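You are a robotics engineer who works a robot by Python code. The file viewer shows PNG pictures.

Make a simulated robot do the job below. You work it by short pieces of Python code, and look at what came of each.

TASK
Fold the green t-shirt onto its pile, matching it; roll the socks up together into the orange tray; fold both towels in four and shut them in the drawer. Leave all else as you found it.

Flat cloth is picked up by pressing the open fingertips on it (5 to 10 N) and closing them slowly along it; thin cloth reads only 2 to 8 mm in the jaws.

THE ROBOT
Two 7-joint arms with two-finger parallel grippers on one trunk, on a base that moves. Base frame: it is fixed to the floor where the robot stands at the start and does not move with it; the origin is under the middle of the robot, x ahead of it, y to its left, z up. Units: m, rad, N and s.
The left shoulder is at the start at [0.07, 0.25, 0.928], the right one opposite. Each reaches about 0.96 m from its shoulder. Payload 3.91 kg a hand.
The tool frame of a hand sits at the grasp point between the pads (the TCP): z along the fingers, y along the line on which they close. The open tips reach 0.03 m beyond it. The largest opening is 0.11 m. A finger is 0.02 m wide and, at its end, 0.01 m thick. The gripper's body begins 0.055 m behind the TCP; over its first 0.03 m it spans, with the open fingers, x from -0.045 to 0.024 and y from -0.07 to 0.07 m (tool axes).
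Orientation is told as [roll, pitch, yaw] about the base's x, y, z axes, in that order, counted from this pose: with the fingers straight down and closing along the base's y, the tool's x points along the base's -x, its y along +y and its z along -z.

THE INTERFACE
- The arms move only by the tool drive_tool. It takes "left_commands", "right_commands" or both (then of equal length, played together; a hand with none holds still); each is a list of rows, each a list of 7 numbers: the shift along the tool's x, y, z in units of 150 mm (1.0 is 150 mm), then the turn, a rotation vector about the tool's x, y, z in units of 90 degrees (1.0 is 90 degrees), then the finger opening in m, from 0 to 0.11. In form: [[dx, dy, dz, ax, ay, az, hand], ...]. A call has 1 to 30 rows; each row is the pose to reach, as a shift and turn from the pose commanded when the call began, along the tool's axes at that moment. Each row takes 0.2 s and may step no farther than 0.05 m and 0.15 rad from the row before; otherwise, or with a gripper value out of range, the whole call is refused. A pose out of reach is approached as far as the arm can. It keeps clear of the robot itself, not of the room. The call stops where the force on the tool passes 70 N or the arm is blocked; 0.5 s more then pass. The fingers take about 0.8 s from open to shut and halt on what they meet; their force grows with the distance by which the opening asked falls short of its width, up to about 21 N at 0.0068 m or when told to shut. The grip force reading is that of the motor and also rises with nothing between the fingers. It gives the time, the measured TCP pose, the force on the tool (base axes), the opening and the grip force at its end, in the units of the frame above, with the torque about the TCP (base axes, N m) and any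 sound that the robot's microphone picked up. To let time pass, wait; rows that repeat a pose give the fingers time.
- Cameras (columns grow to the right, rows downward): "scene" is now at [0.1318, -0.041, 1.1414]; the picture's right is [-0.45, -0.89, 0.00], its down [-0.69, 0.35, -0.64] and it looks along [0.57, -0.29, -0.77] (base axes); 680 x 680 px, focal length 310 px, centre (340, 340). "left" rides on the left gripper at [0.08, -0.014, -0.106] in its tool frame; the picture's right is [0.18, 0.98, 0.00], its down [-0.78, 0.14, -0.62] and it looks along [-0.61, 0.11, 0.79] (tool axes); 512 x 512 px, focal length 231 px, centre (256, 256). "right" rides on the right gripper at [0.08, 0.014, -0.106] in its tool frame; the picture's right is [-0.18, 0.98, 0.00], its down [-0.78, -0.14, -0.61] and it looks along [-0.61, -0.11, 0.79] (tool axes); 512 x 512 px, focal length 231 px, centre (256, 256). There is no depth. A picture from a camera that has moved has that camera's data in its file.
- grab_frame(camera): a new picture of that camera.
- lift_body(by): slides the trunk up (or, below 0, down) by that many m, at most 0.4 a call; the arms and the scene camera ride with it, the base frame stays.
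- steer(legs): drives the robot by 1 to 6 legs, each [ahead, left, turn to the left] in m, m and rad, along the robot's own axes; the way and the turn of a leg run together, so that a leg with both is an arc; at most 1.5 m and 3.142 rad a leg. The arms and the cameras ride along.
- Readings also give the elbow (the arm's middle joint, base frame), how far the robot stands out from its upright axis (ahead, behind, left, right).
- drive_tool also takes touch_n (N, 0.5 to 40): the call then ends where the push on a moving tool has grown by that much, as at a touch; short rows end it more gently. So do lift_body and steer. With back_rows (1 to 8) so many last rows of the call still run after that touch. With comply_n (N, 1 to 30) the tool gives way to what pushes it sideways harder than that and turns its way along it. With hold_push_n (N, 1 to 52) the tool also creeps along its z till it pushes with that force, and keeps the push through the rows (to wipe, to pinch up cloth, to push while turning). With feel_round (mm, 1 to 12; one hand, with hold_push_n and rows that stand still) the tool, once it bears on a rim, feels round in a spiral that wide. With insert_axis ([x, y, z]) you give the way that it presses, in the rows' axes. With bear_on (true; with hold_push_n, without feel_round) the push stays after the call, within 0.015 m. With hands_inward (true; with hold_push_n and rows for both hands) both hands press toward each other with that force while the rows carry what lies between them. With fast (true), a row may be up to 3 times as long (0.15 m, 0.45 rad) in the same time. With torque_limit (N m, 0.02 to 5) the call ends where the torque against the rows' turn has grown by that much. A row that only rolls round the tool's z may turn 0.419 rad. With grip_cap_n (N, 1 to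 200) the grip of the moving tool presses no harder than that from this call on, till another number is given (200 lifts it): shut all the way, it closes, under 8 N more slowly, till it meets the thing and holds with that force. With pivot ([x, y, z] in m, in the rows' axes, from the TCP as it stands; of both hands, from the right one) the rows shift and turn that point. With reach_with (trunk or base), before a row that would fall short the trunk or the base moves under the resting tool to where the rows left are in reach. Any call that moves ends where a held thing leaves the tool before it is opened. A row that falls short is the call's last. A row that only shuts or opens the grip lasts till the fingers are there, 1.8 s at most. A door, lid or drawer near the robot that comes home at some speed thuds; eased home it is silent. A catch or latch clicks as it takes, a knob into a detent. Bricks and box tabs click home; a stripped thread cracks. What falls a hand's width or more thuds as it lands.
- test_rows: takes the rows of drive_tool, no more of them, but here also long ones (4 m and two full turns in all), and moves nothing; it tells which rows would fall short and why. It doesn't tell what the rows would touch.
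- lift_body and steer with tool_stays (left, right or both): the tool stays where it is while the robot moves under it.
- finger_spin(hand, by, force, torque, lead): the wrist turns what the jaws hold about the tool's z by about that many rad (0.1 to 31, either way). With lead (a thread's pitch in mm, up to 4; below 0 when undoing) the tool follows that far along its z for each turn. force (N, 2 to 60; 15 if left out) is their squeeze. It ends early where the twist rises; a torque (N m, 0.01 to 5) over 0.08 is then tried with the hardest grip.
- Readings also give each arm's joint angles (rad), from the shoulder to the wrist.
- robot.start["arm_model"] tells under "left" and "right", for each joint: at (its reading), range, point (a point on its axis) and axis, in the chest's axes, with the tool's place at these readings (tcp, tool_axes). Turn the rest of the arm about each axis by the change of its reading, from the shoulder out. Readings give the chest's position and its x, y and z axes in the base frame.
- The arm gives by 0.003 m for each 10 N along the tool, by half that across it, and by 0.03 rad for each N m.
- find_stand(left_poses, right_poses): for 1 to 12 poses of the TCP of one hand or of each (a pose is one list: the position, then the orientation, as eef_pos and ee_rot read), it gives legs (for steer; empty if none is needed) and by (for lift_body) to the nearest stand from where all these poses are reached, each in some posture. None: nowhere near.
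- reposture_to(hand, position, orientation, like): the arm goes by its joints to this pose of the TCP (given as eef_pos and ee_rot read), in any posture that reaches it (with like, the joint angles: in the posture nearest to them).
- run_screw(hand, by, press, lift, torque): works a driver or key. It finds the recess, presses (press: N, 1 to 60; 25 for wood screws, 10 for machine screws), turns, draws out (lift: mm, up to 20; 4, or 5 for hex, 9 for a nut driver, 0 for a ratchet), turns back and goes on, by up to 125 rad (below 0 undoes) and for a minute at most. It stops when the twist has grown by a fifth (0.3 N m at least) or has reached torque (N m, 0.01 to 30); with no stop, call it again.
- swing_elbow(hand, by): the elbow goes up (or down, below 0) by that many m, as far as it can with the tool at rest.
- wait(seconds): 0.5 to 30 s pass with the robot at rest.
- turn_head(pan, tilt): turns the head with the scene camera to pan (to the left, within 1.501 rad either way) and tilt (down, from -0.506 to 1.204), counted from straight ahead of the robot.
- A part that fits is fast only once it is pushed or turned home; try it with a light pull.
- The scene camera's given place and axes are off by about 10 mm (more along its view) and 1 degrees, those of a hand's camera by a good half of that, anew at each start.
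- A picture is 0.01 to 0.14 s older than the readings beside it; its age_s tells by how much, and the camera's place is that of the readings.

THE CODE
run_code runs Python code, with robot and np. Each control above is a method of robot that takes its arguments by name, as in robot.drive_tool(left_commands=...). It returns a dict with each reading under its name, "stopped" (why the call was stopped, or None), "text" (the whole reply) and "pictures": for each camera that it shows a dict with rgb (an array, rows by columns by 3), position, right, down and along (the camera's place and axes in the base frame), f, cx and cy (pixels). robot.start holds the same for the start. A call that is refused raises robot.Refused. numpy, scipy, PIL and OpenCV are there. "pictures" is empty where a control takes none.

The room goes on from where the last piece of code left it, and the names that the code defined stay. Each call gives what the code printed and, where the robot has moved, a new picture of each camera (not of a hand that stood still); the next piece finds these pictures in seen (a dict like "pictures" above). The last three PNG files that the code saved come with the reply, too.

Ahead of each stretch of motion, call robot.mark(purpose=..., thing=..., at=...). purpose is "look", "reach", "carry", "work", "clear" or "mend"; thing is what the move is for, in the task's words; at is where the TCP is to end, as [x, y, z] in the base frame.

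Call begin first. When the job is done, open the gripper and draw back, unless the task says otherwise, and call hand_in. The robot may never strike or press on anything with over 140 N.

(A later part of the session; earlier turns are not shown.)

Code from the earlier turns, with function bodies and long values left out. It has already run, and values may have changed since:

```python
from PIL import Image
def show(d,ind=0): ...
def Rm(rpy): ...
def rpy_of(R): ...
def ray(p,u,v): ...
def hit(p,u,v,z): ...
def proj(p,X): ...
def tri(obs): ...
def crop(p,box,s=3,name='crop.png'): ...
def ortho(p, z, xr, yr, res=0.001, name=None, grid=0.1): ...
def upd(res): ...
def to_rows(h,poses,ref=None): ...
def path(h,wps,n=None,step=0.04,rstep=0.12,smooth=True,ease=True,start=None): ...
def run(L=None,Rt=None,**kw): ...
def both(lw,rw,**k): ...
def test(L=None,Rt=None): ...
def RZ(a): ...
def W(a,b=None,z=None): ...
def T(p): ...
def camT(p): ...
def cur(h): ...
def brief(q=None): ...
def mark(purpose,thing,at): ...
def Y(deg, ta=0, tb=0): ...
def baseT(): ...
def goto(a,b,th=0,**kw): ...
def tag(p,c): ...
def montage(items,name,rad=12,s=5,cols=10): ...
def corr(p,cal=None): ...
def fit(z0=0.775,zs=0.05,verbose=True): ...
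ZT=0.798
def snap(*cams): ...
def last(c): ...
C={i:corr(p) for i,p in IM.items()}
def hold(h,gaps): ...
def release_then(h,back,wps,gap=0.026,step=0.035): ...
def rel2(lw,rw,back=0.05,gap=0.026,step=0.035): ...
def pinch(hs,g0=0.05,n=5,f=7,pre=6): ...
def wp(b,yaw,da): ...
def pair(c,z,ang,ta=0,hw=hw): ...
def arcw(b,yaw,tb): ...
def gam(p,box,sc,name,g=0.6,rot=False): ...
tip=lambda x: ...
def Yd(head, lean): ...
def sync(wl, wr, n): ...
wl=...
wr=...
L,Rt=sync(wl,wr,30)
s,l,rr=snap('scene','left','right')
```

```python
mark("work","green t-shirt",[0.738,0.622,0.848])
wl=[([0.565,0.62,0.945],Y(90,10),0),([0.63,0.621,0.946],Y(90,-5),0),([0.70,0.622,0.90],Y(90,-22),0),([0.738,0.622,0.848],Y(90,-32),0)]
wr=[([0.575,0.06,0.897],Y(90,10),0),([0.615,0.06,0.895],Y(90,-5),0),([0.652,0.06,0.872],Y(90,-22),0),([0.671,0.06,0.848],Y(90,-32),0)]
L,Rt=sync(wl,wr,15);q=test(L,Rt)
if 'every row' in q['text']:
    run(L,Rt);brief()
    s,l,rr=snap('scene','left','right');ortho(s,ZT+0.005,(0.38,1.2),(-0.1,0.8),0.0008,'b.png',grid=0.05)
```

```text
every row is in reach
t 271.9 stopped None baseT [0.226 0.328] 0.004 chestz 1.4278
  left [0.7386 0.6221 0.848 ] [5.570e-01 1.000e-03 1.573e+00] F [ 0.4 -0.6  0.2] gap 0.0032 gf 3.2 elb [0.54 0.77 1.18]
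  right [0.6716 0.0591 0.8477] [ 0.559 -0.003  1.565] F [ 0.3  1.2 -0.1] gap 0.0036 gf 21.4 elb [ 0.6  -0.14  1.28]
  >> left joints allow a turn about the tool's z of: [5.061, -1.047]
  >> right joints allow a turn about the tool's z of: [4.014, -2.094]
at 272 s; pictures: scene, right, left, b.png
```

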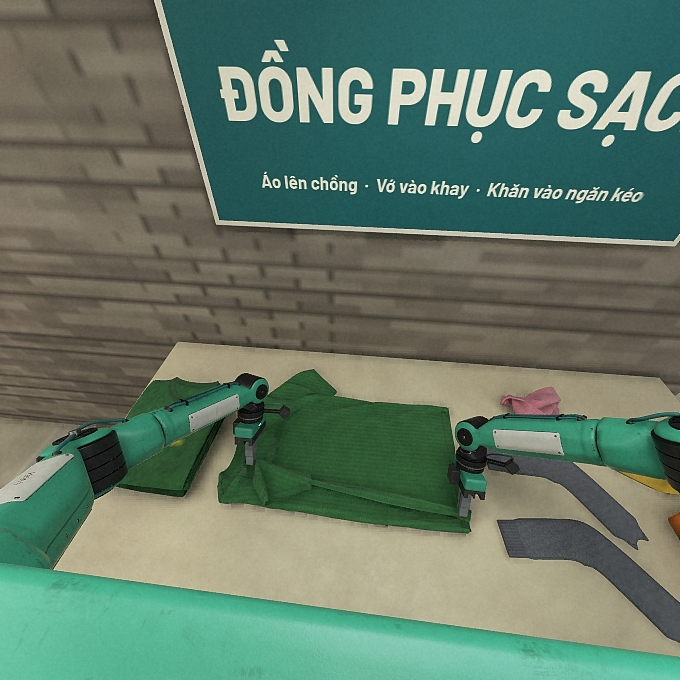

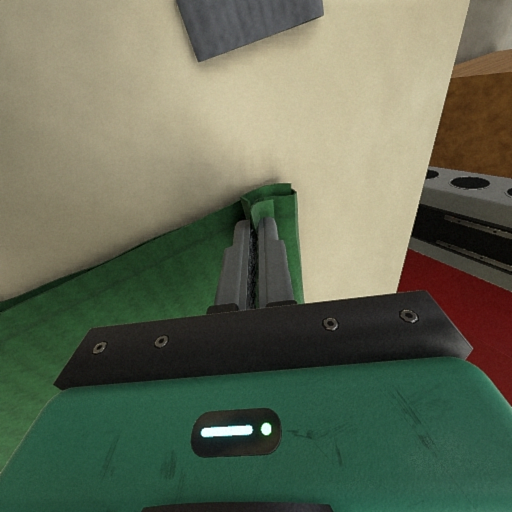

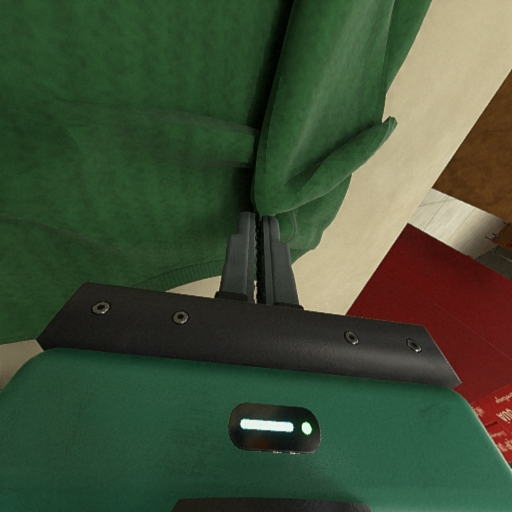

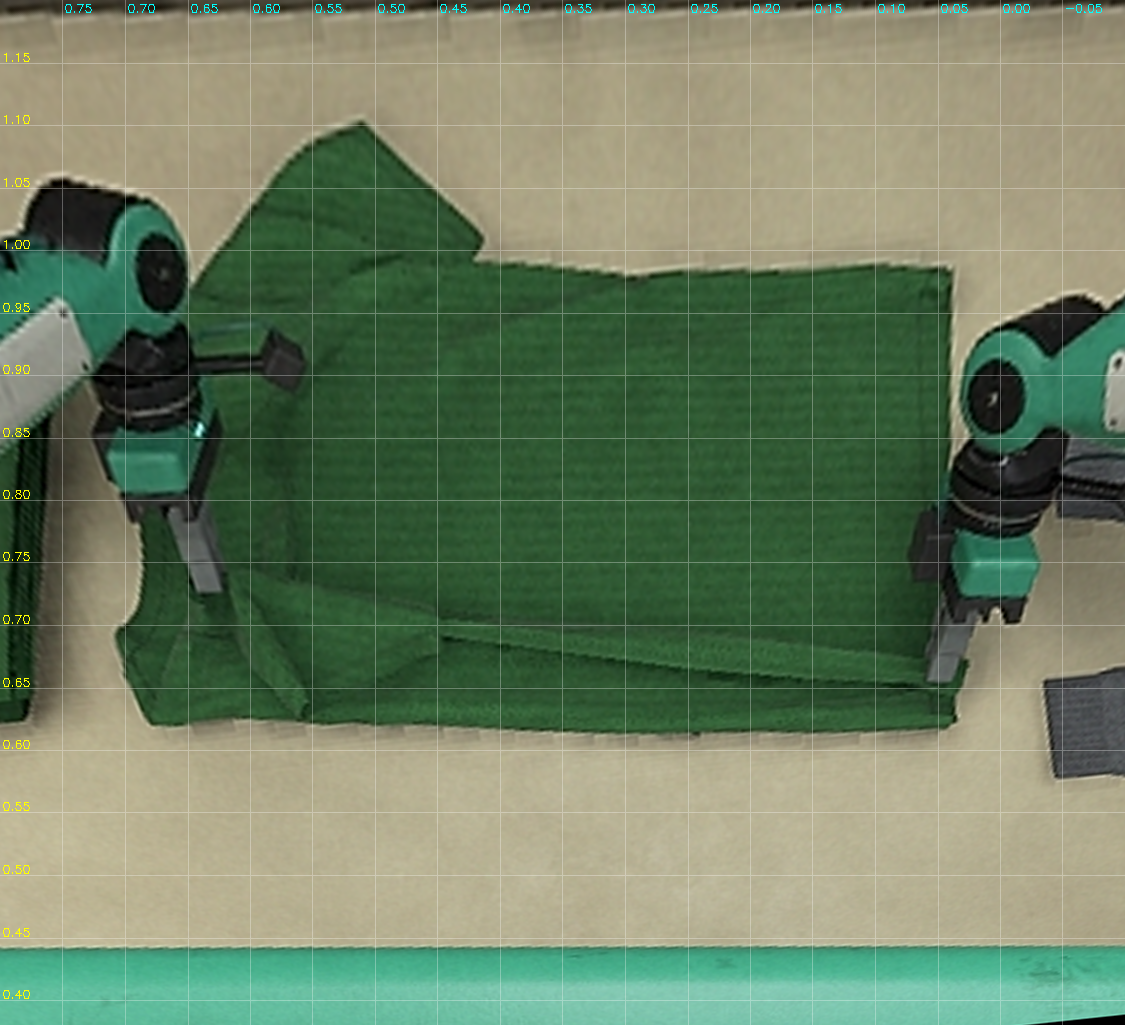

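```python
mark("reach","green t-shirt",[1.043,0.565,0.83])
L,Rt=rel2([([0.82,0.61,0.93],Y(90,-15),0.04),([0.86,0.60,0.95],Y(90),0.04)],[([0.76,0.06,0.93],Y(90,-15),0.04),([0.82,0.06,0.95],Y(90),0.04)],back=0.045,gap=0.026)
q=test(L,Rt);run(L,Rt);brief()
upd(robot.lift_body(by=-0.27,tool_stays='both'));brief()
L,Rt=both([([1.02,0.567,0.91],Y(90),0.04),([1.043,0.565,0.875],Y(90),0.04)],[([0.94,0.062,0.91],Y(90),0.04),([0.954,0.062,0.875],Y(90),0.04)])
q=test(L,Rt)
if 'every row' in q['text']:
    run(L,Rt);brief()
s,l,rr=snap('scene','left','right');ortho(s,ZT+0.005,(0.5,1.2),(-0.1,0.8),0.0008,'b.png',grid=0.05)
```

```text
every row is in reach
t 275.5 stopped None baseT [0.226 0.328] 0.004 chestz 1.4277
  left [0.8602 0.6008 0.9508] [0.    0.004 1.572] F [0.9 0.1 0. ] gap 0.0392 gf 0.1 elb [0.55 0.8  1.22]
  right [0.8195 0.0619 0.9503] [0.002 0.    1.574] F [0.2 0.2 0.4] gap 0.0396 gf 0.1 elb [ 0.61 -0.16  1.36]
  >> left joints allow a turn about the tool's z of: [5.236, -0.873]
  >> right joints allow a turn about the tool's z of: [3.665, -2.269]
t 280.0 stopped None baseT [0.226 0.328] 0.004 chestz 1.1571
  left [0.8606 0.6011 0.9511] [0.002 0.005 1.574] F [ 0.7 -0.2  0.3] gap 0.0392 gf 0.1 elb [0.58 0.84 1.05]
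  right [0.8193 0.0615 0.9514] [2.000e-03 1.000e-03 1.572e+00] F [ 0.1 -0.   0.4] gap 0.0396 gf 0.1 elb [ 0.57 -0.21  1.22]
every row is in reach
t 282.5 stopped None baseT [0.226 0.328] 0.004 chestz 1.1567
  left [1.0424 0.5635 0.8748] [-0.002 -0.002  1.565] F [0.6 0.1 0.4] gap 0.0392 gf 0.0 elb [0.68 0.66 1.08]
  right [0.9543 0.0619 0.8741] [-0.002  0.     1.574] F [-0.1  0.1  0.2] gap 0.0396 gf 0.0 elb [ 0.64 -0.12  1.17]
  >> left joints allow a turn about the tool's z of: [4.887, -1.222]
  >> right joints allow a turn about the tool's z of: [4.014, -1.92]
at 283 s; pictures: scene, right, left, b.png
```

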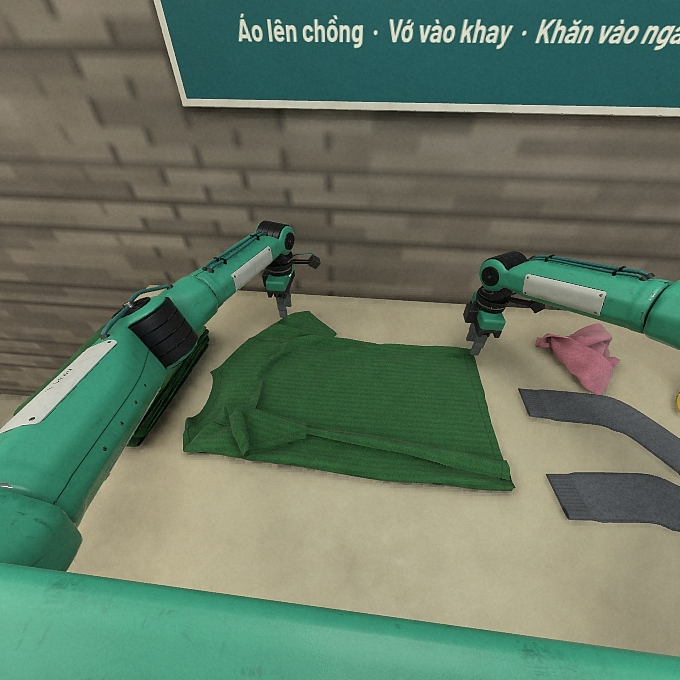

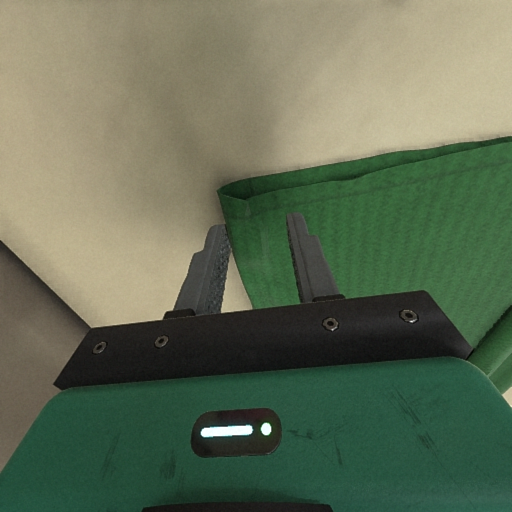

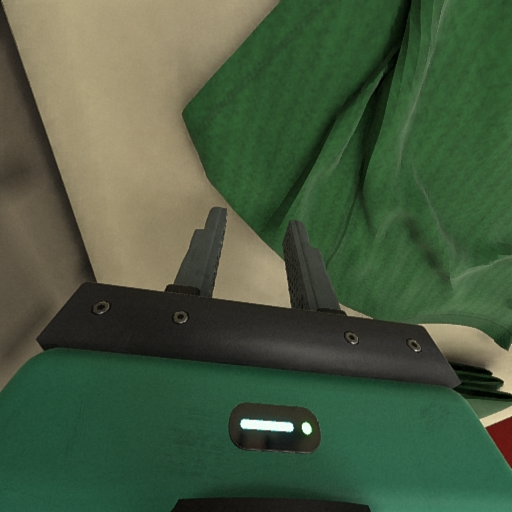

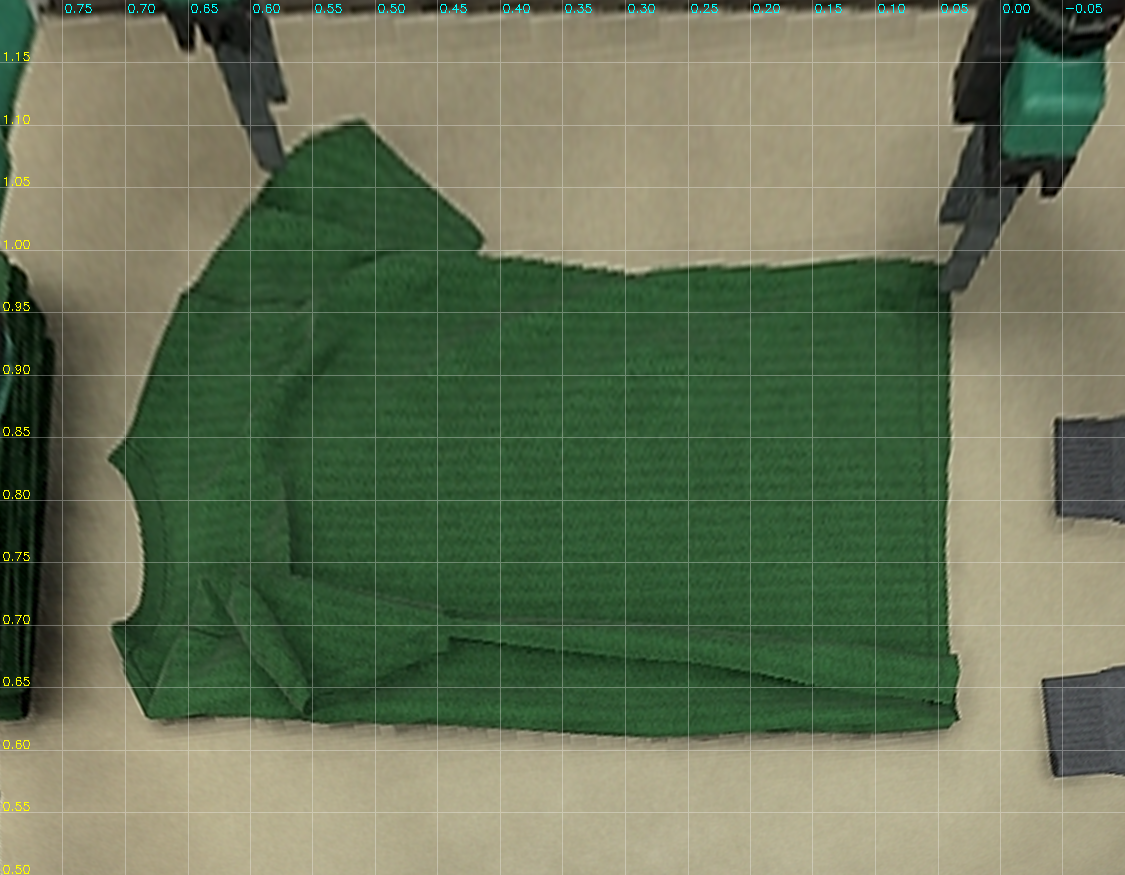

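```python
print([hit(l,*uv,ZT+.004).round(3) for uv in[(182,114),(210,182),(280,255)]],[hit(rr,*uv,ZT+.004).round(3) for uv in[(218,189),(245,198),(330,181)]])
L,Rt=both([([1.048,0.553,0.835],Y(90),0.04)],[([0.952,0.068,0.839],Y(90),0.04)],step=0.016)
q=test(L,Rt)
run(L,Rt); pinch(('left','right'),g0=0.04,n=4); brief()
mark("work","green t-shirt",[0.715,0.575,0.85])
wl=[([1.04,0.556,0.88],Y(90),0),([0.99,0.565,0.955],Y(90,0),0),([0.89,0.572,0.985],Y(90,10),0),([0.79,0.575,0.945],Y(90,20),0),([0.722,0.575,0.862],Y(90,30),0)]
wr=[([0.948,0.064,0.858],Y(90),0),([0.925,0.056,0.882],Y(90,0),0),([0.888,0.05,0.89],Y(90,10),0),([0.85,0.048,0.878],Y(90,20),0),([0.822,0.048,0.852],Y(90,30),0)]
L,Rt=sync(wl,wr,20);print([round(float(np.linalg.norm(tip(a)-tip(b))),3) for a,b in zip(L,Rt)]);q=test(L,Rt)
if 'every row' in q['text']:
    run(L,Rt);brief()
    s,l,rr=snap('scene','left','right');ortho(s,ZT+0.008,(0.5,1.1),(-0.1,0.8),0.0008,'b.png',grid=0.05)
```

```text
[array([1.099, 0.515, 0.802]), array([1.078, 0.558, 0.802]), array([1.006, 0.619, 0.802])] [array([0.983, 0.042, 0.802]), array([0.964, 0.053, 0.802]), array([0.897, 0.051, 0.802])]
every row is in reach
t 291.7 stopped None baseT [0.226 0.328] 0.004 chestz 1.1581
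  left [1.0475 0.5537 0.8275] [-0.    -0.006  1.572] F [1.  1.  8.1] gap 0.004 gf 20.8 elb [0.68 0.62 1.06]
  right [0.9516 0.0683 0.8304] [-0.    -0.003  1.57 ] F [-0.8  0.4  6.4] gap 0.004 gf 6.0 elb [ 0.65 -0.11  1.15]
  >> left joints allow a turn about the tool's z of: [4.712, -1.222]
  >> right joints allow a turn about the tool's z of: [4.014, -1.92]
[0.496, 0.499, 0.503, 0.507, 0.511, 0.516, 0.519, 0.522, 0.525, 0.528, 0.53, 0.531, 0.532, 0.533, 0.534, 0.534, 0.534, 0.535, 0.536, 0.536]
every row is in reach
t 296.7 stopped None baseT [0.226 0.328] 0.004 chestz 1.1576
  left [0.7223 0.5747 0.8583] [-0.524  0.005  1.568] F [ 1.1 -0.4  0. ] gap 0.0036 gf 20.3 elb [0.46 0.91 1.01]
  right [0.8227 0.0484 0.849 ] [-0.522  0.003  1.569] F [-0.5  0.6  0.9] gap 0.0036 gf 5.8 elb [ 0.54 -0.24  1.16]
  >> left joints allow a turn about the tool's z of: [6.283, -1.571]
  >> right joints allow a turn about the tool's z of: [3.491, -2.967]
at 297 s; pictures: scene, right, left, b.png
```

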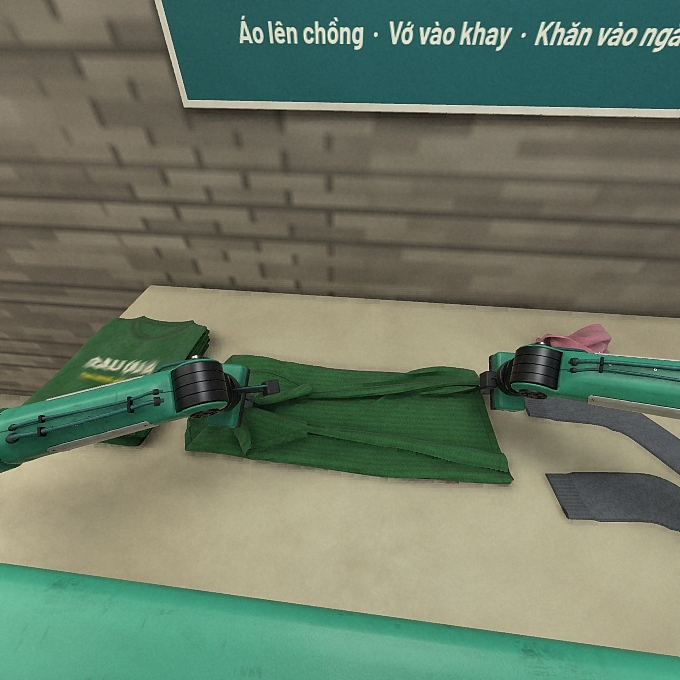

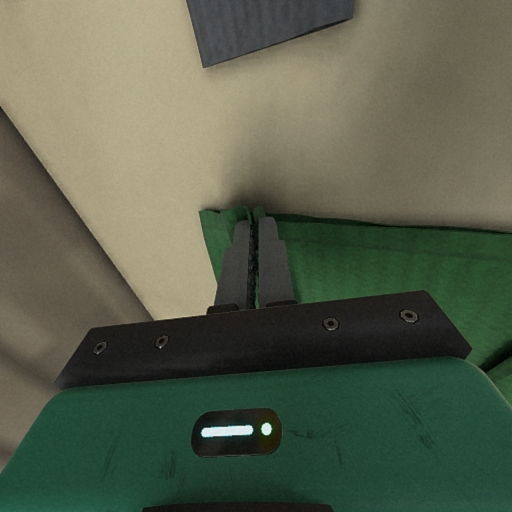

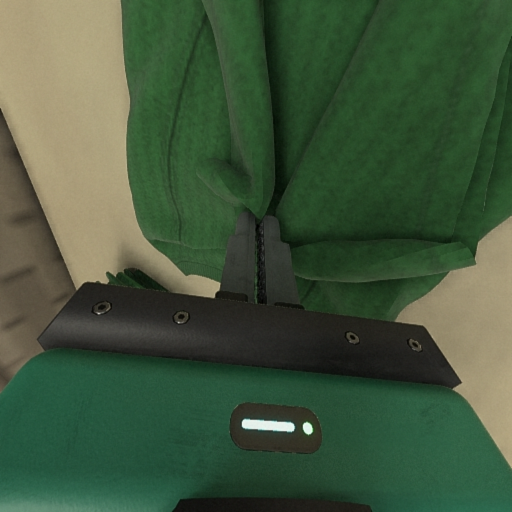

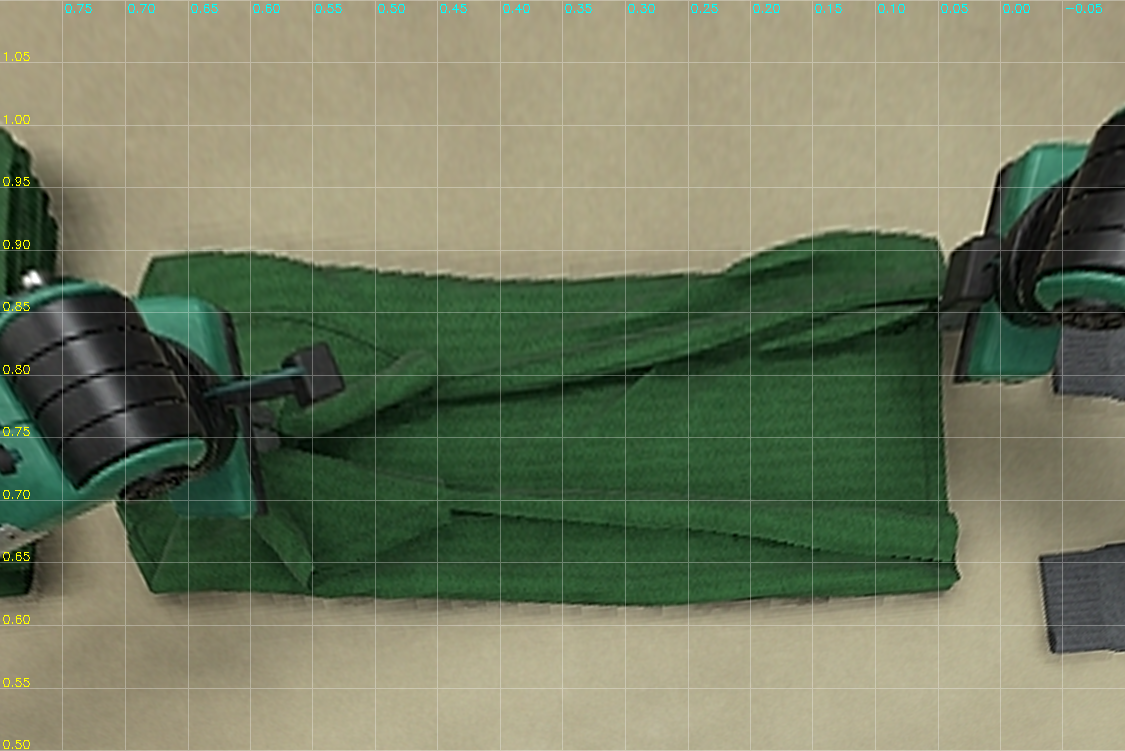

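```python
L,Rt=both([([0.722,0.578,0.852],Y(90,30),0)],[([0.80,0.047,0.846],Y(90,32),0)],step=0.008,ease=False)
run(L,Rt)
mark("clear","green t-shirt",[0.80,0.50,0.98])
L,Rt=rel2([([0.72,0.55,0.96],Y(90,10),0.045),([0.84,0.50,1.0],Y(90,0,-20),0.05)],[([0.74,0.08,0.96],Y(90,10),0.045),([0.655,0.30,1.0],Y(90,0,-20),0.05)],back=0.05,gap=0.028)
q=test(L,Rt)
if 'every row' in q['text']:
    run(L,Rt);brief()
    s,l,rr=snap('scene','left','right');ortho(s,ZT+0.008,(0.5,1.1),(-0.1,0.8),0.0008,'b.png',grid=0.05)
```

```text
every row is in reach
t 302.8 stopped None baseT [0.226 0.328] 0.004 chestz 1.1568
  left [0.8396 0.5006 0.9997] [-0.002  0.349  1.567] F [0.7 0.3 0.3] gap 0.0486 gf 0.1 elb [0.6  0.81 1.04]
  right [0.6561 0.3003 0.9983] [-0.003  0.354  1.569] F [-0.4 -0.4  0.1] gap 0.0497 gf 0.0 elb [0.67 0.01 1.29]
  >> left joints allow a turn about the tool's z of: [5.411, -0.524]
  >> right joints allow a turn about the tool's z of: [3.316, -3.142]
at 303 s; pictures: scene, right, left, b.png
```

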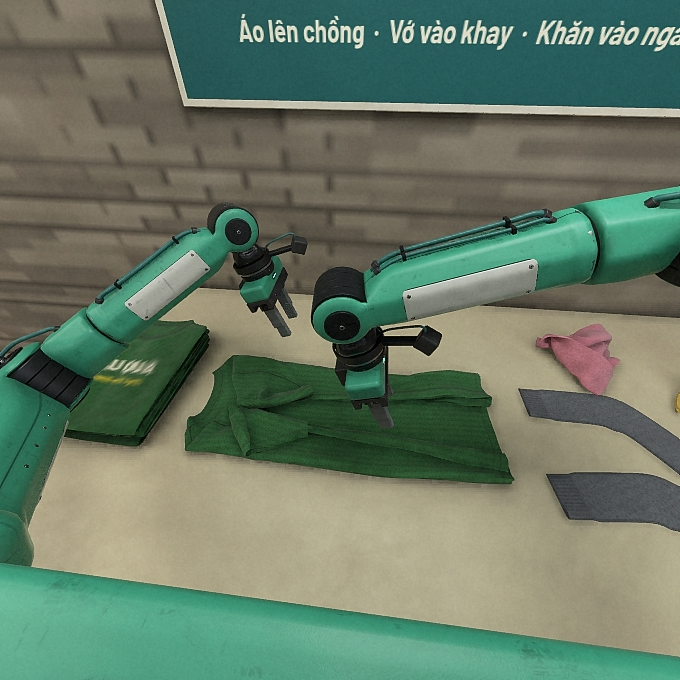

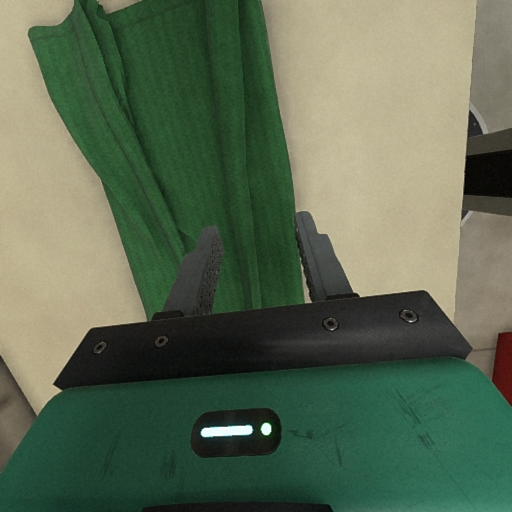

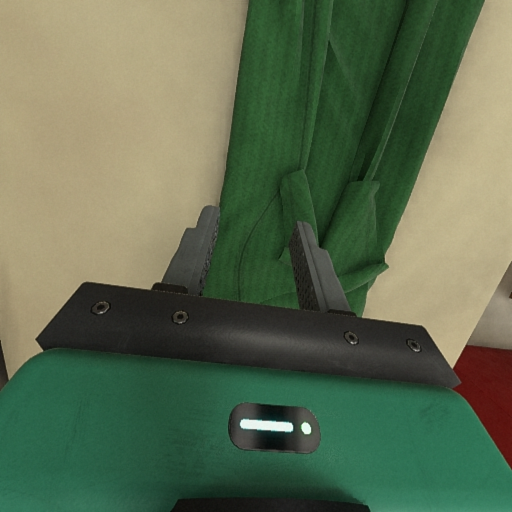

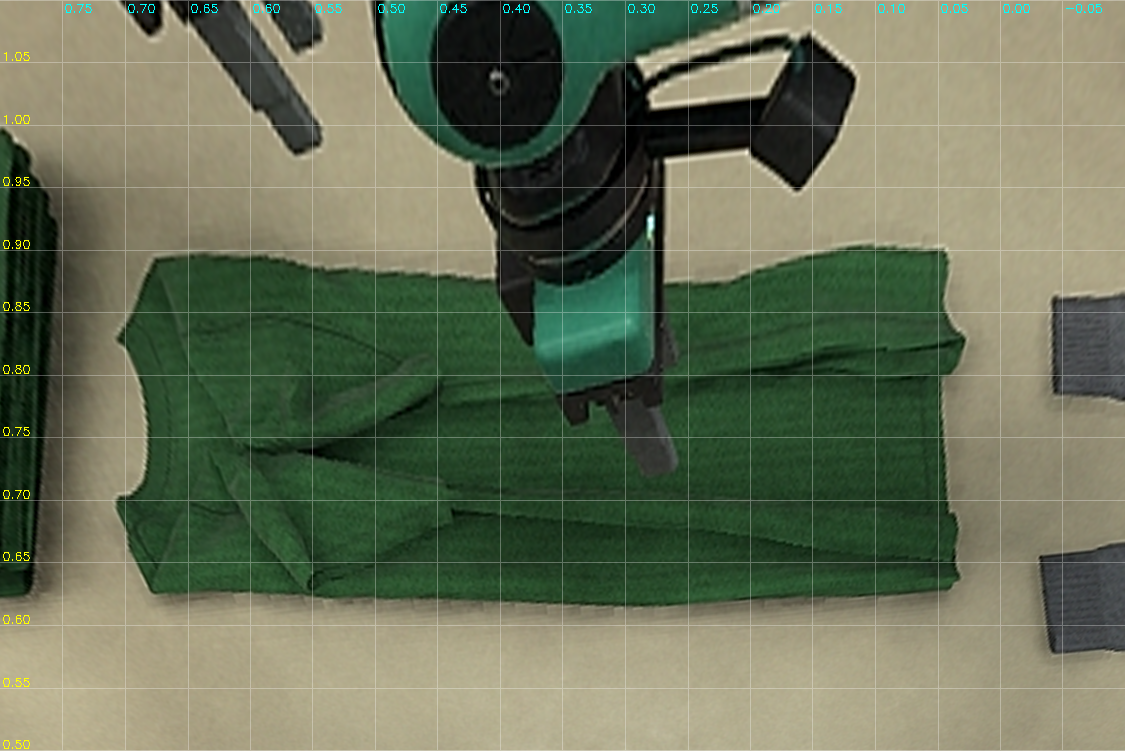

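```python
mark("reach","green t-shirt",[0.86,0.657,0.832])
goto(0.215,0.55,0);brief()
L,Rt=both([([0.862,0.68,0.93],Y(90,0,-35),0.05),([0.862,0.66,0.875],None,None)],[([0.66,0.66,0.93],Y(90,0,-35),0.05),([0.66,0.658,0.875],None,None)],step=0.03)
q=test(L,Rt)
if 'every row' in q['text']:
    run(L,Rt);brief()
    s,l,rr=snap('scene','left','right')
    a=ortho(l,ZT+0.008,(0.58,0.95),(0.5,0.75),0.0006,grid=0.05);b=ortho(rr,ZT+0.008,(0.58,0.95),(0.5,0.75),0.0006,grid=0.05)
    Image.fromarray(np.hstack([a,b])).save('a.png')
```

```text
t 304.9 stopped None baseT [0.213 0.543] 0.0 chestz 1.1569
  left [0.8302 0.7163 0.9993] [-0.002  0.349  1.562] F [0.7 0.4 0.2] gap 0.0486 gf 0.0 elb [0.59 1.03 1.04]
  right [0.6456 0.5171 0.999 ] [-0.003  0.356  1.563] F [-0.2  0.4  0.2] gap 0.0497 gf 0.0 elb [0.66 0.23 1.29]
every row is in reach
t 307.1 stopped None baseT [0.213 0.543] 0.0 chestz 1.1565
  left [0.8618 0.6589 0.8753] [0.002 0.609 1.568] F [0.7 0.2 0.6] gap 0.0486 gf 0.1 elb [0.57 0.99 0.96]
  right [0.6599 0.6568 0.875 ] [-0.002  0.613  1.574] F [-0.  -0.5  0.3] gap 0.0497 gf 0.1 elb [0.66 0.43 1.19]
  >> left joints allow a turn about the tool's z of: [5.236, -0.698]
  >> right joints allow a turn about the tool's z of: [2.269, -2.967]
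at 307 s; pictures: scene, right, left, a.png
```

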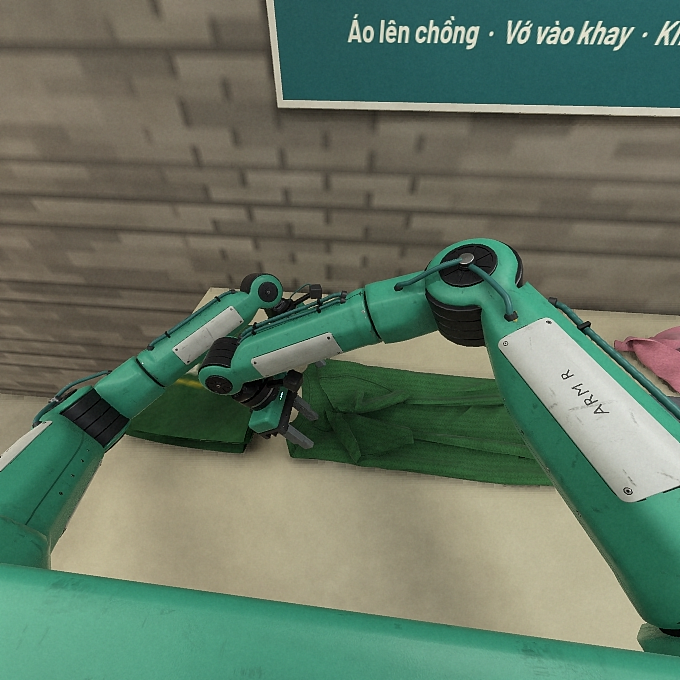

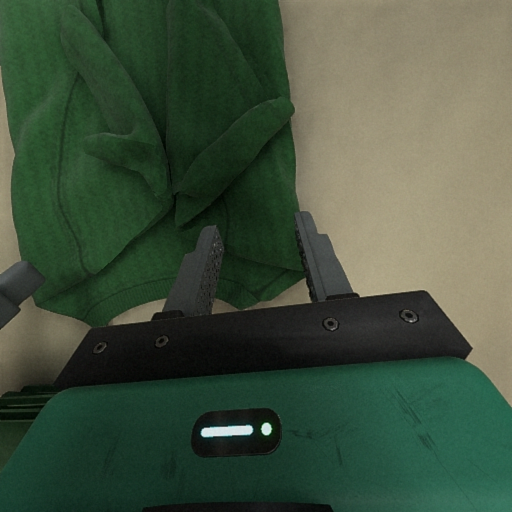

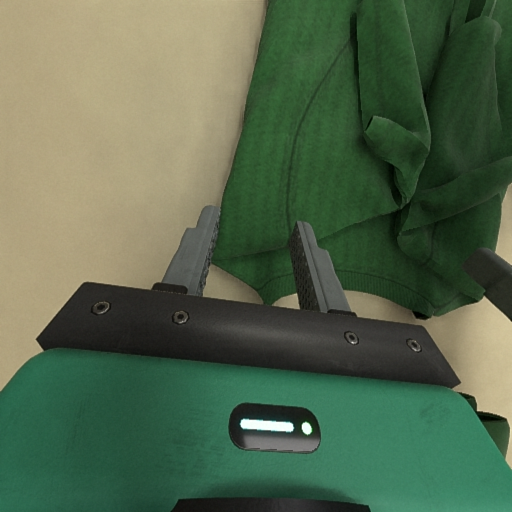

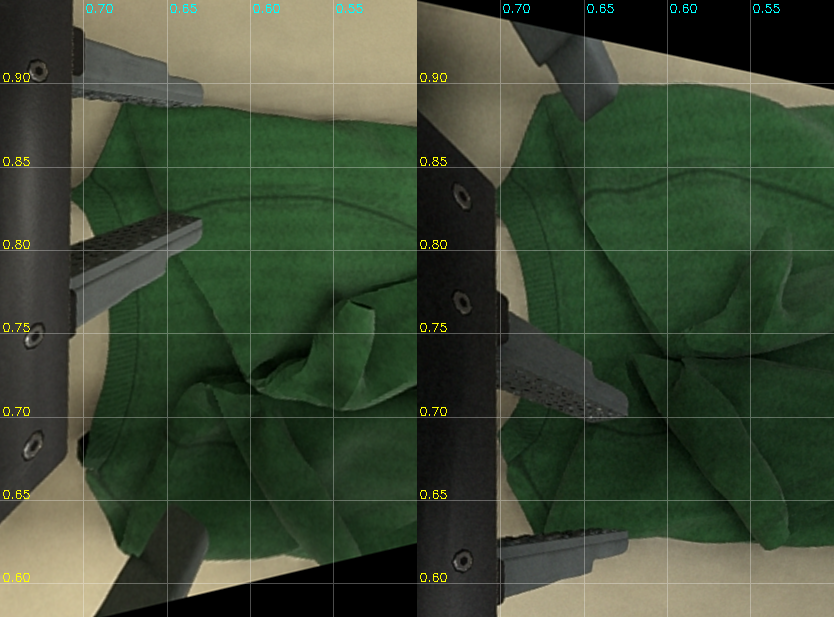

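```python
L,Rt=both([([0.853,0.654,0.838],Y(90,0,-35),0.05)],[([0.662,0.654,0.842],Y(90,0,-35),0.05)],step=0.015)
run(L,Rt);brief()
L,Rt=both([([0.853,0.654,0.824],Y(90,0,-35),0.05)],[([0.662,0.654,0.828],Y(90,0,-35),0.05)],step=0.002,ease=False)
run(L,Rt,touch_n=5);brief()
```

```text
t 308.3 stopped None baseT [0.213 0.543] 0.0 chestz 1.1607
  left [0.8529 0.6538 0.8374] [0.004 0.609 1.577] F [0.7 0.1 0.9] gap 0.0486 gf 0.0 elb [0.56 0.99 0.94]
  right [0.6616 0.6541 0.8423] [0.    0.613 1.567] F [-0.3 -0.8  0.1] gap 0.0497 gf 0.0 elb [0.66 0.43 1.17]
  >> left joints allow a turn about the tool's z of: [5.236, -0.698]
  >> right joints allow a turn about the tool's z of: [2.967, -2.967]
t 310.4 stopped stopped in row 8 (right hand): the force on the tool changed by as much as was asked; the commanded pose now lies on the row's line, as far along as the tool got baseT [0.213 0.543] 0.0 chestz 1.1605
  left [0.8534 0.6543 0.83  ] [-0.002  0.614  1.574] F [ 0.4 -0.3  2.6] gap 0.0482 gf 0.2 elb [0.56 0.99 0.94]
  right [0.662  0.6541 0.8336] [0.005 0.606 1.569] F [-0.4 -0.4  2.5] gap 0.0497 gf 0.1 elb [0.66 0.43 1.17]
  >> left joints allow a turn about the tool's z of: [5.236, -0.698]
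  >> right joints allow a turn about the tool's z of: [2.967, -2.967]
  >> stopped in row 8 (right hand): the force on the tool changed by as much as was asked; the commanded pose now lies on the row's line, as far along as the tool got
at 310 s; pictures: scene, right, left
```

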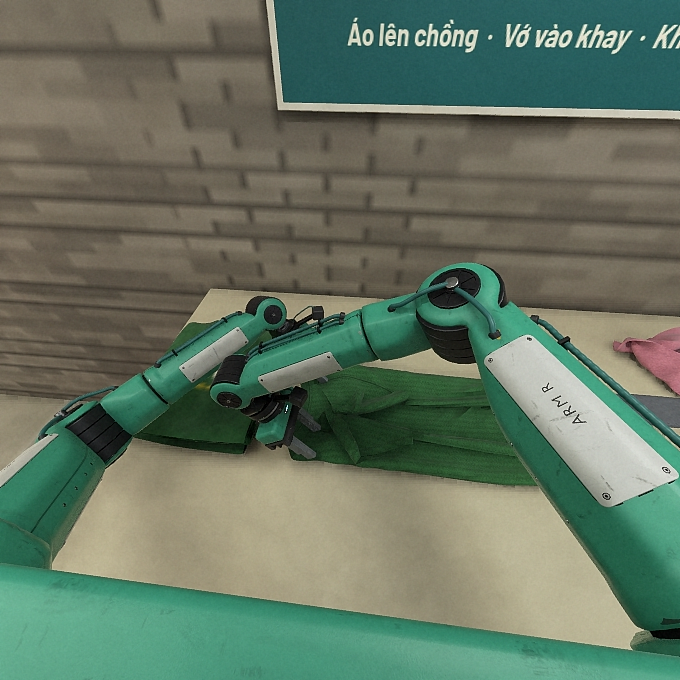

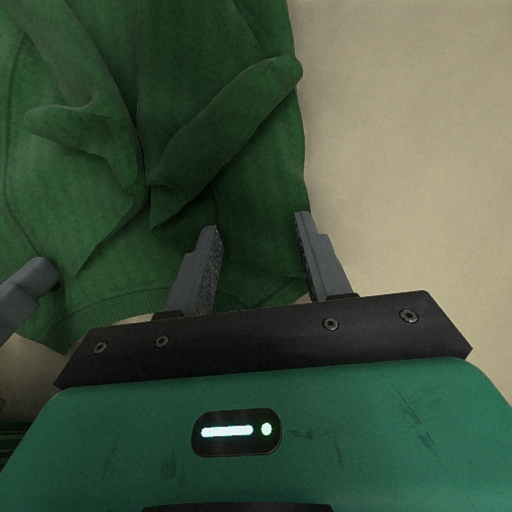

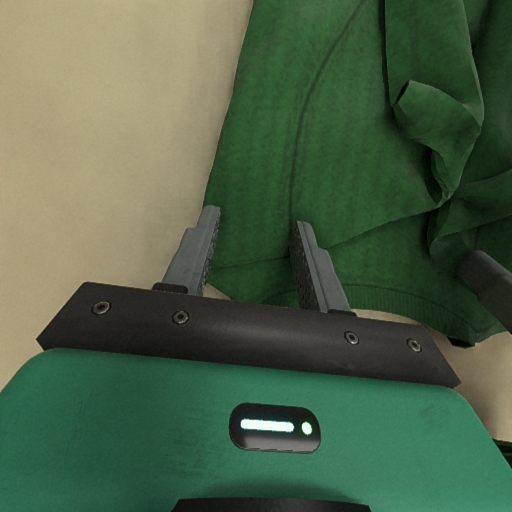

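```python
def press_close(h,dz,gs):
    p,R,_=cur(h);return [(p-[0,0,dz],R,g) for g in gs]
gs=[0.05,0.05,0.038,0.026,0.014,0]
run(press_close('left',0.002,gs),press_close('right',0.002,gs));brief()
mark("work","green t-shirt",[0.86,0.05,0.86])
wl=[([0.855,0.652,0.875],Y(90,0,-35),0),([0.858,0.615,0.97],Y(90,0,-25),0),([0.86,0.55,1.06],Y(90,0,-8),0)]
wr=[([0.66,0.652,0.878],Y(90,0,-35),0),([0.657,0.615,0.973],Y(90,0,-25),0),([0.655,0.55,1.063],Y(90,0,-8),0)]
L,Rt=sync(wl,wr,13);q=test(L,Rt)
if 'every row' in q['text']:
    run(L,Rt);brief()
```

```text
t 318.0 stopped None baseT [0.213 0.543] 0.0 chestz 1.1604
  left [0.8534 0.6543 0.8295] [-0.007  0.616  1.569] F [0.5 0.3 4.6] gap 0.0065 gf 7.1 elb [0.56 0.99 0.94]
  right [0.6625 0.6545 0.8331] [0.002 0.604 1.574] F [ 0.4 -0.8  5.2] gap 0.0072 gf 8.2 elb [0.66 0.43 1.17]
  >> left joints allow a turn about the tool's z of: [5.236, -0.698]
  >> right joints allow a turn about the tool's z of: [2.967, -2.967]
every row is in reach
t 321.1 stopped None baseT [0.213 0.543] 0.0 chestz 1.1601
  left [0.8596 0.5488 1.057 ] [0.007 0.134 1.569] F [-2.  -0.1  0. ] gap 0.0061 gf 6.7 elb [0.68 0.87 1.12]
  right [0.6547 0.5495 1.0607] [-0.003  0.14   1.568] F [ 2.1 -0.4  0. ] gap 0.0065 gf 6.1 elb [0.65 0.21 1.29]
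  >> left joints allow a turn about the tool's z of: [5.585, -0.349]
  >> right joints allow a turn about the tool's z of: [3.665, -3.142]
at 321 s; pictures: scene, right, left
```

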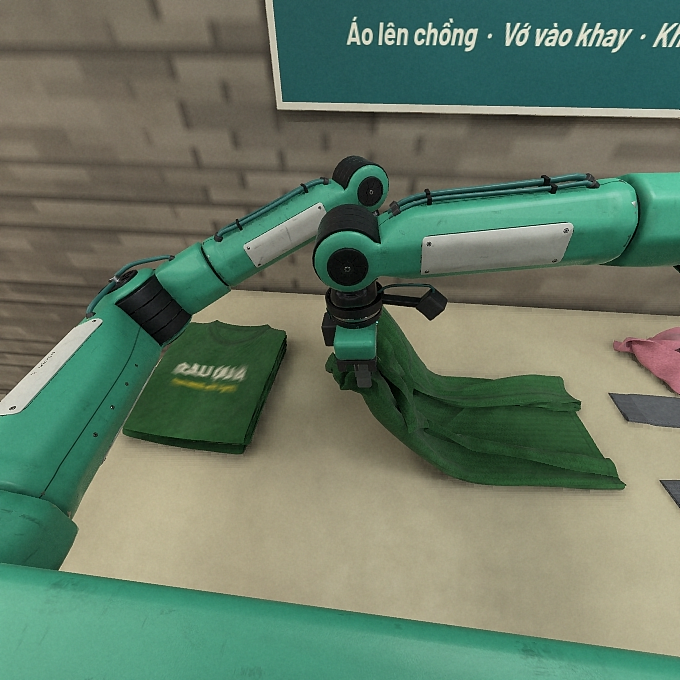

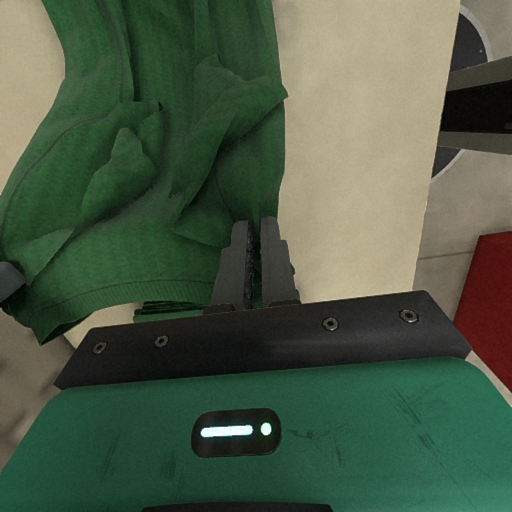

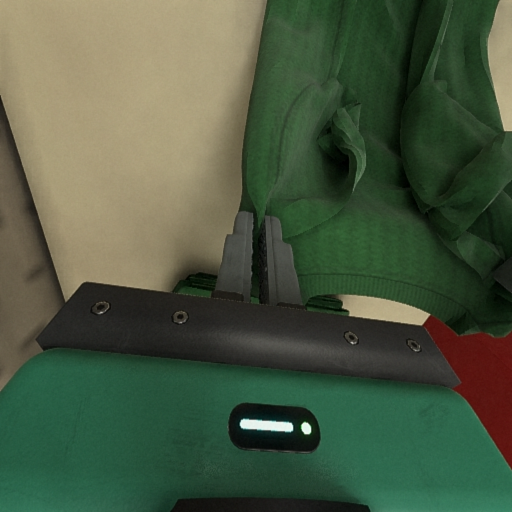

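```python
wl=[([0.857,0.51,1.075],Y(90,0,0),0)];wr=[([0.662,0.51,1.078],Y(90,0,0),0)]
L,Rt=sync(wl,wr,3);run(L,Rt)
goto(0.218,0.17,0);brief()
wl=[([0.859,0.105,0.985],Y(90,0,22),0),([0.86,0.072,0.90],Y(90,0,40),0)]
wr=[([0.664,0.105,0.988],Y(90,0,22),0),([0.665,0.072,0.903],Y(90,0,40),0)]
L,Rt=sync(wl,wr,12);q=test(L,Rt)
if 'every row' in q['text']:
    run(L,Rt);brief()
    s,l,rr=snap('scene','left','right');ortho(s,ZT+0.015,(0.5,1.1),(-0.15,0.55),0.0008,'b.png',grid=0.05)
```

```text
t 325.7 stopped None baseT [0.218 0.176] -0.007 chestz 1.1624
  left [0.8618 0.1414 1.0749] [-0.002  0.002  1.572] F [-0.6  0.4 -0.2] gap 0.0061 gf 6.0 elb [0.69 0.46 1.18]
  right [0.6653 0.1427 1.0786] [0.    0.003 1.565] F [ 0.5  0.5 -0.1] gap 0.0065 gf 6.1 elb [ 0.64 -0.23  1.29]
every row is in reach
t 329.7 stopped None baseT [0.218 0.176] -0.007 chestz 1.1635
  left [0.8598 0.0717 0.9   ] [ 0.004 -0.702  1.563] F [-0.1  0.4  0.2] gap 0.005 gf 21.3 elb [0.65 0.25 1.11]
  right [0.6646 0.0712 0.9032] [ 0.    -0.702  1.57 ] F [0.5 1.7 0.3] gap 0.0065 gf 6.3 elb [ 0.53 -0.39  1.11]
  >> left joints allow a turn about the tool's z of: [5.411, -0.349]
  >> right joints allow a turn about the tool's z of: [3.491, -2.443]
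at 330 s; pictures: scene, right, left, b.png
```

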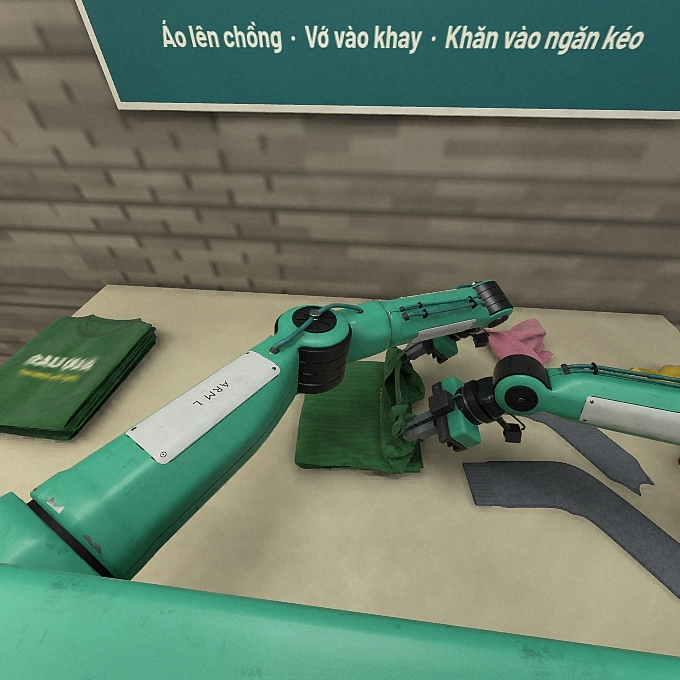

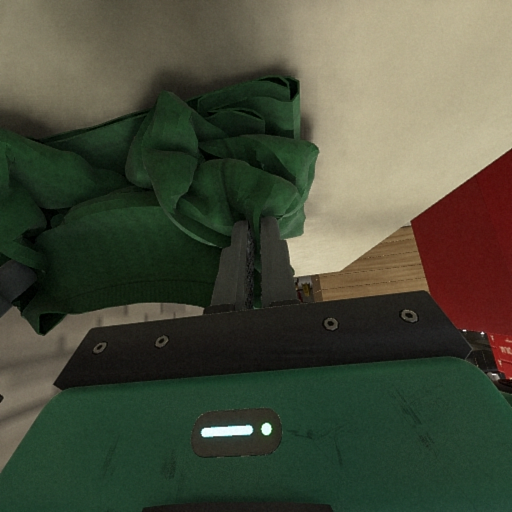

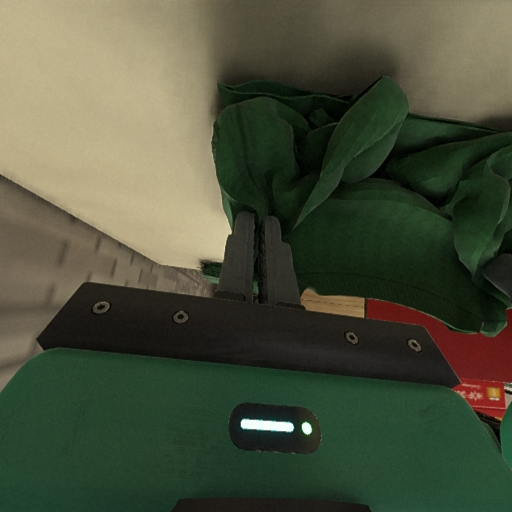

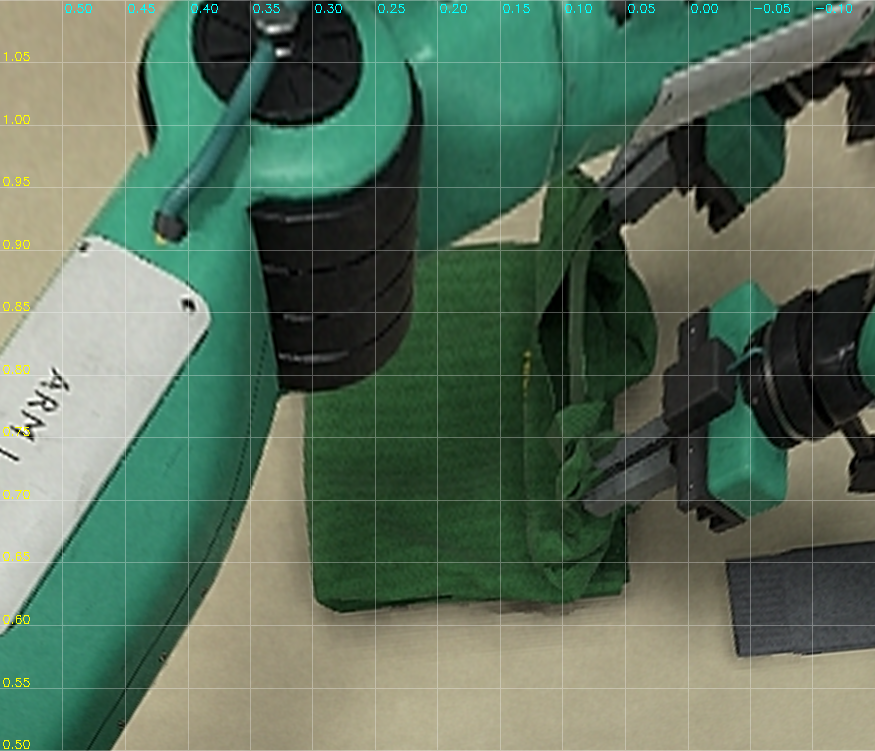

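```python
mark("mend","green t-shirt",[0.86,0.06,0.865])
def ww(a,dz): return [([a,0.15,1.03+dz],Y(90,0,25),0),([a,0.28,1.15+dz],Y(90,0,8),0),([a,0.42,1.135+dz],Y(90,0,0),0)]
L,Rt=sync(ww(0.858,0),ww(0.663,0.003),17);q=test(L,Rt)
if 'every row' in q['text']:
    run(L,Rt);brief()
```

```text
every row is in reach
t 334.4 stopped None baseT [0.218 0.176] -0.007 chestz 1.1627
  left [0.855  0.4211 1.1344] [-0.002  0.002  1.574] F [ 0.   0.1 -0.1] gap 0.005 gf 20.5 elb [0.59 0.67 1.28]
  right [0.6626 0.4209 1.1366] [ 0.00e+00 -1.00e-03  1.57e+00] F [ 0.6  0.2 -0.1] gap 0.0065 gf 5.8 elb [0.64 0.05 1.32]
  >> left joints allow a turn about the tool's z of: [5.411, -0.698]
  >> right joints allow a turn about the tool's z of: [2.443, -2.967]
at 335 s; pictures: scene, right, left
```

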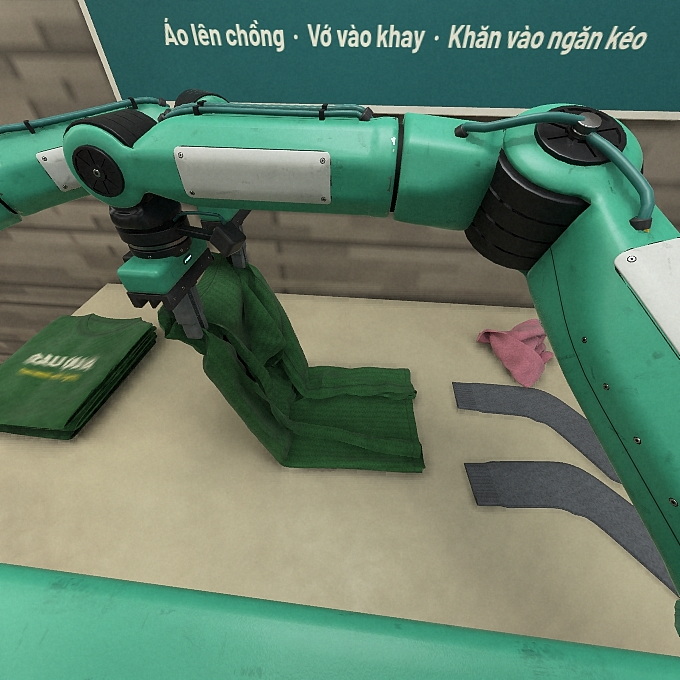

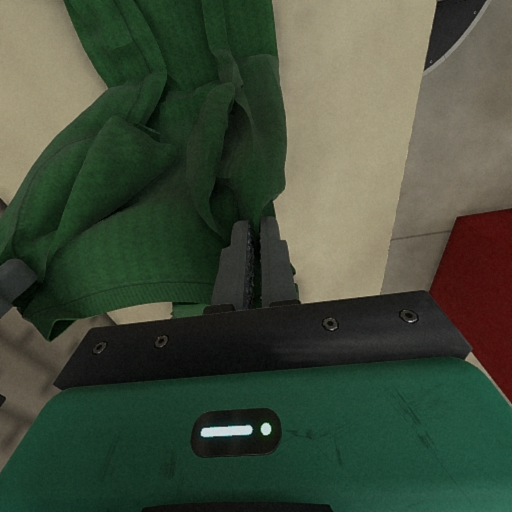

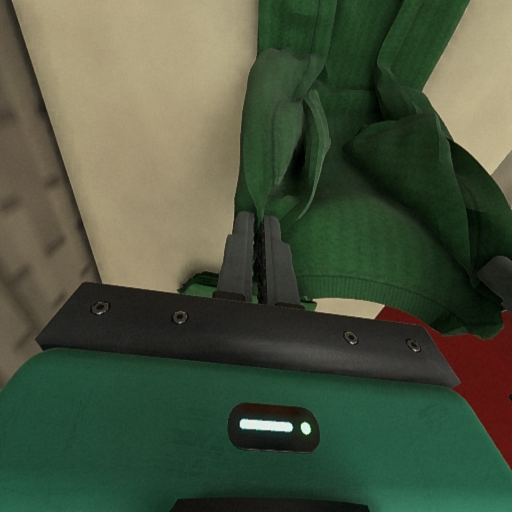

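```python
mark("work","green t-shirt",[0.86,0.06,0.865])
def ww(a,dz): return [([a,0.415,1.09+dz],Y(90,0,0),0),([a,0.32,1.075+dz],Y(90,0,10),0),([a+.002,0.09,0.878+dz],Y(90,0,42),0)]
L,Rt=sync(ww(0.858,0),ww(0.663,0.003),21);q=test(L,Rt)
if 'every row' in q['text']:
    run(L,Rt);brief()
    s,l,rr=snap('scene','left','right');ortho(s,ZT+0.015,(0.5,1.1),(-0.15,0.55),0.0008,'b.png',grid=0.05)
```

```text
every row is in reach
t 339.9 stopped None baseT [0.218 0.176] -0.007 chestz 1.162
  left [0.8602 0.0883 0.878 ] [-0.003 -0.731  1.574] F [ 0.2  0.6 -0.2] gap 0.005 gf 21.0 elb [0.65 0.25 1.13]
  right [0.6664 0.0889 0.8822] [-0.    -0.731  1.57 ] F [0.3 1.3 0. ] gap 0.0065 gf 6.2 elb [ 0.55 -0.38  1.12]
  >> left joints allow a turn about the tool's z of: [5.585, -0.349]
  >> right joints allow a turn about the tool's z of: [4.363, -2.443]
at 340 s; pictures: scene, right, left, b.png
```

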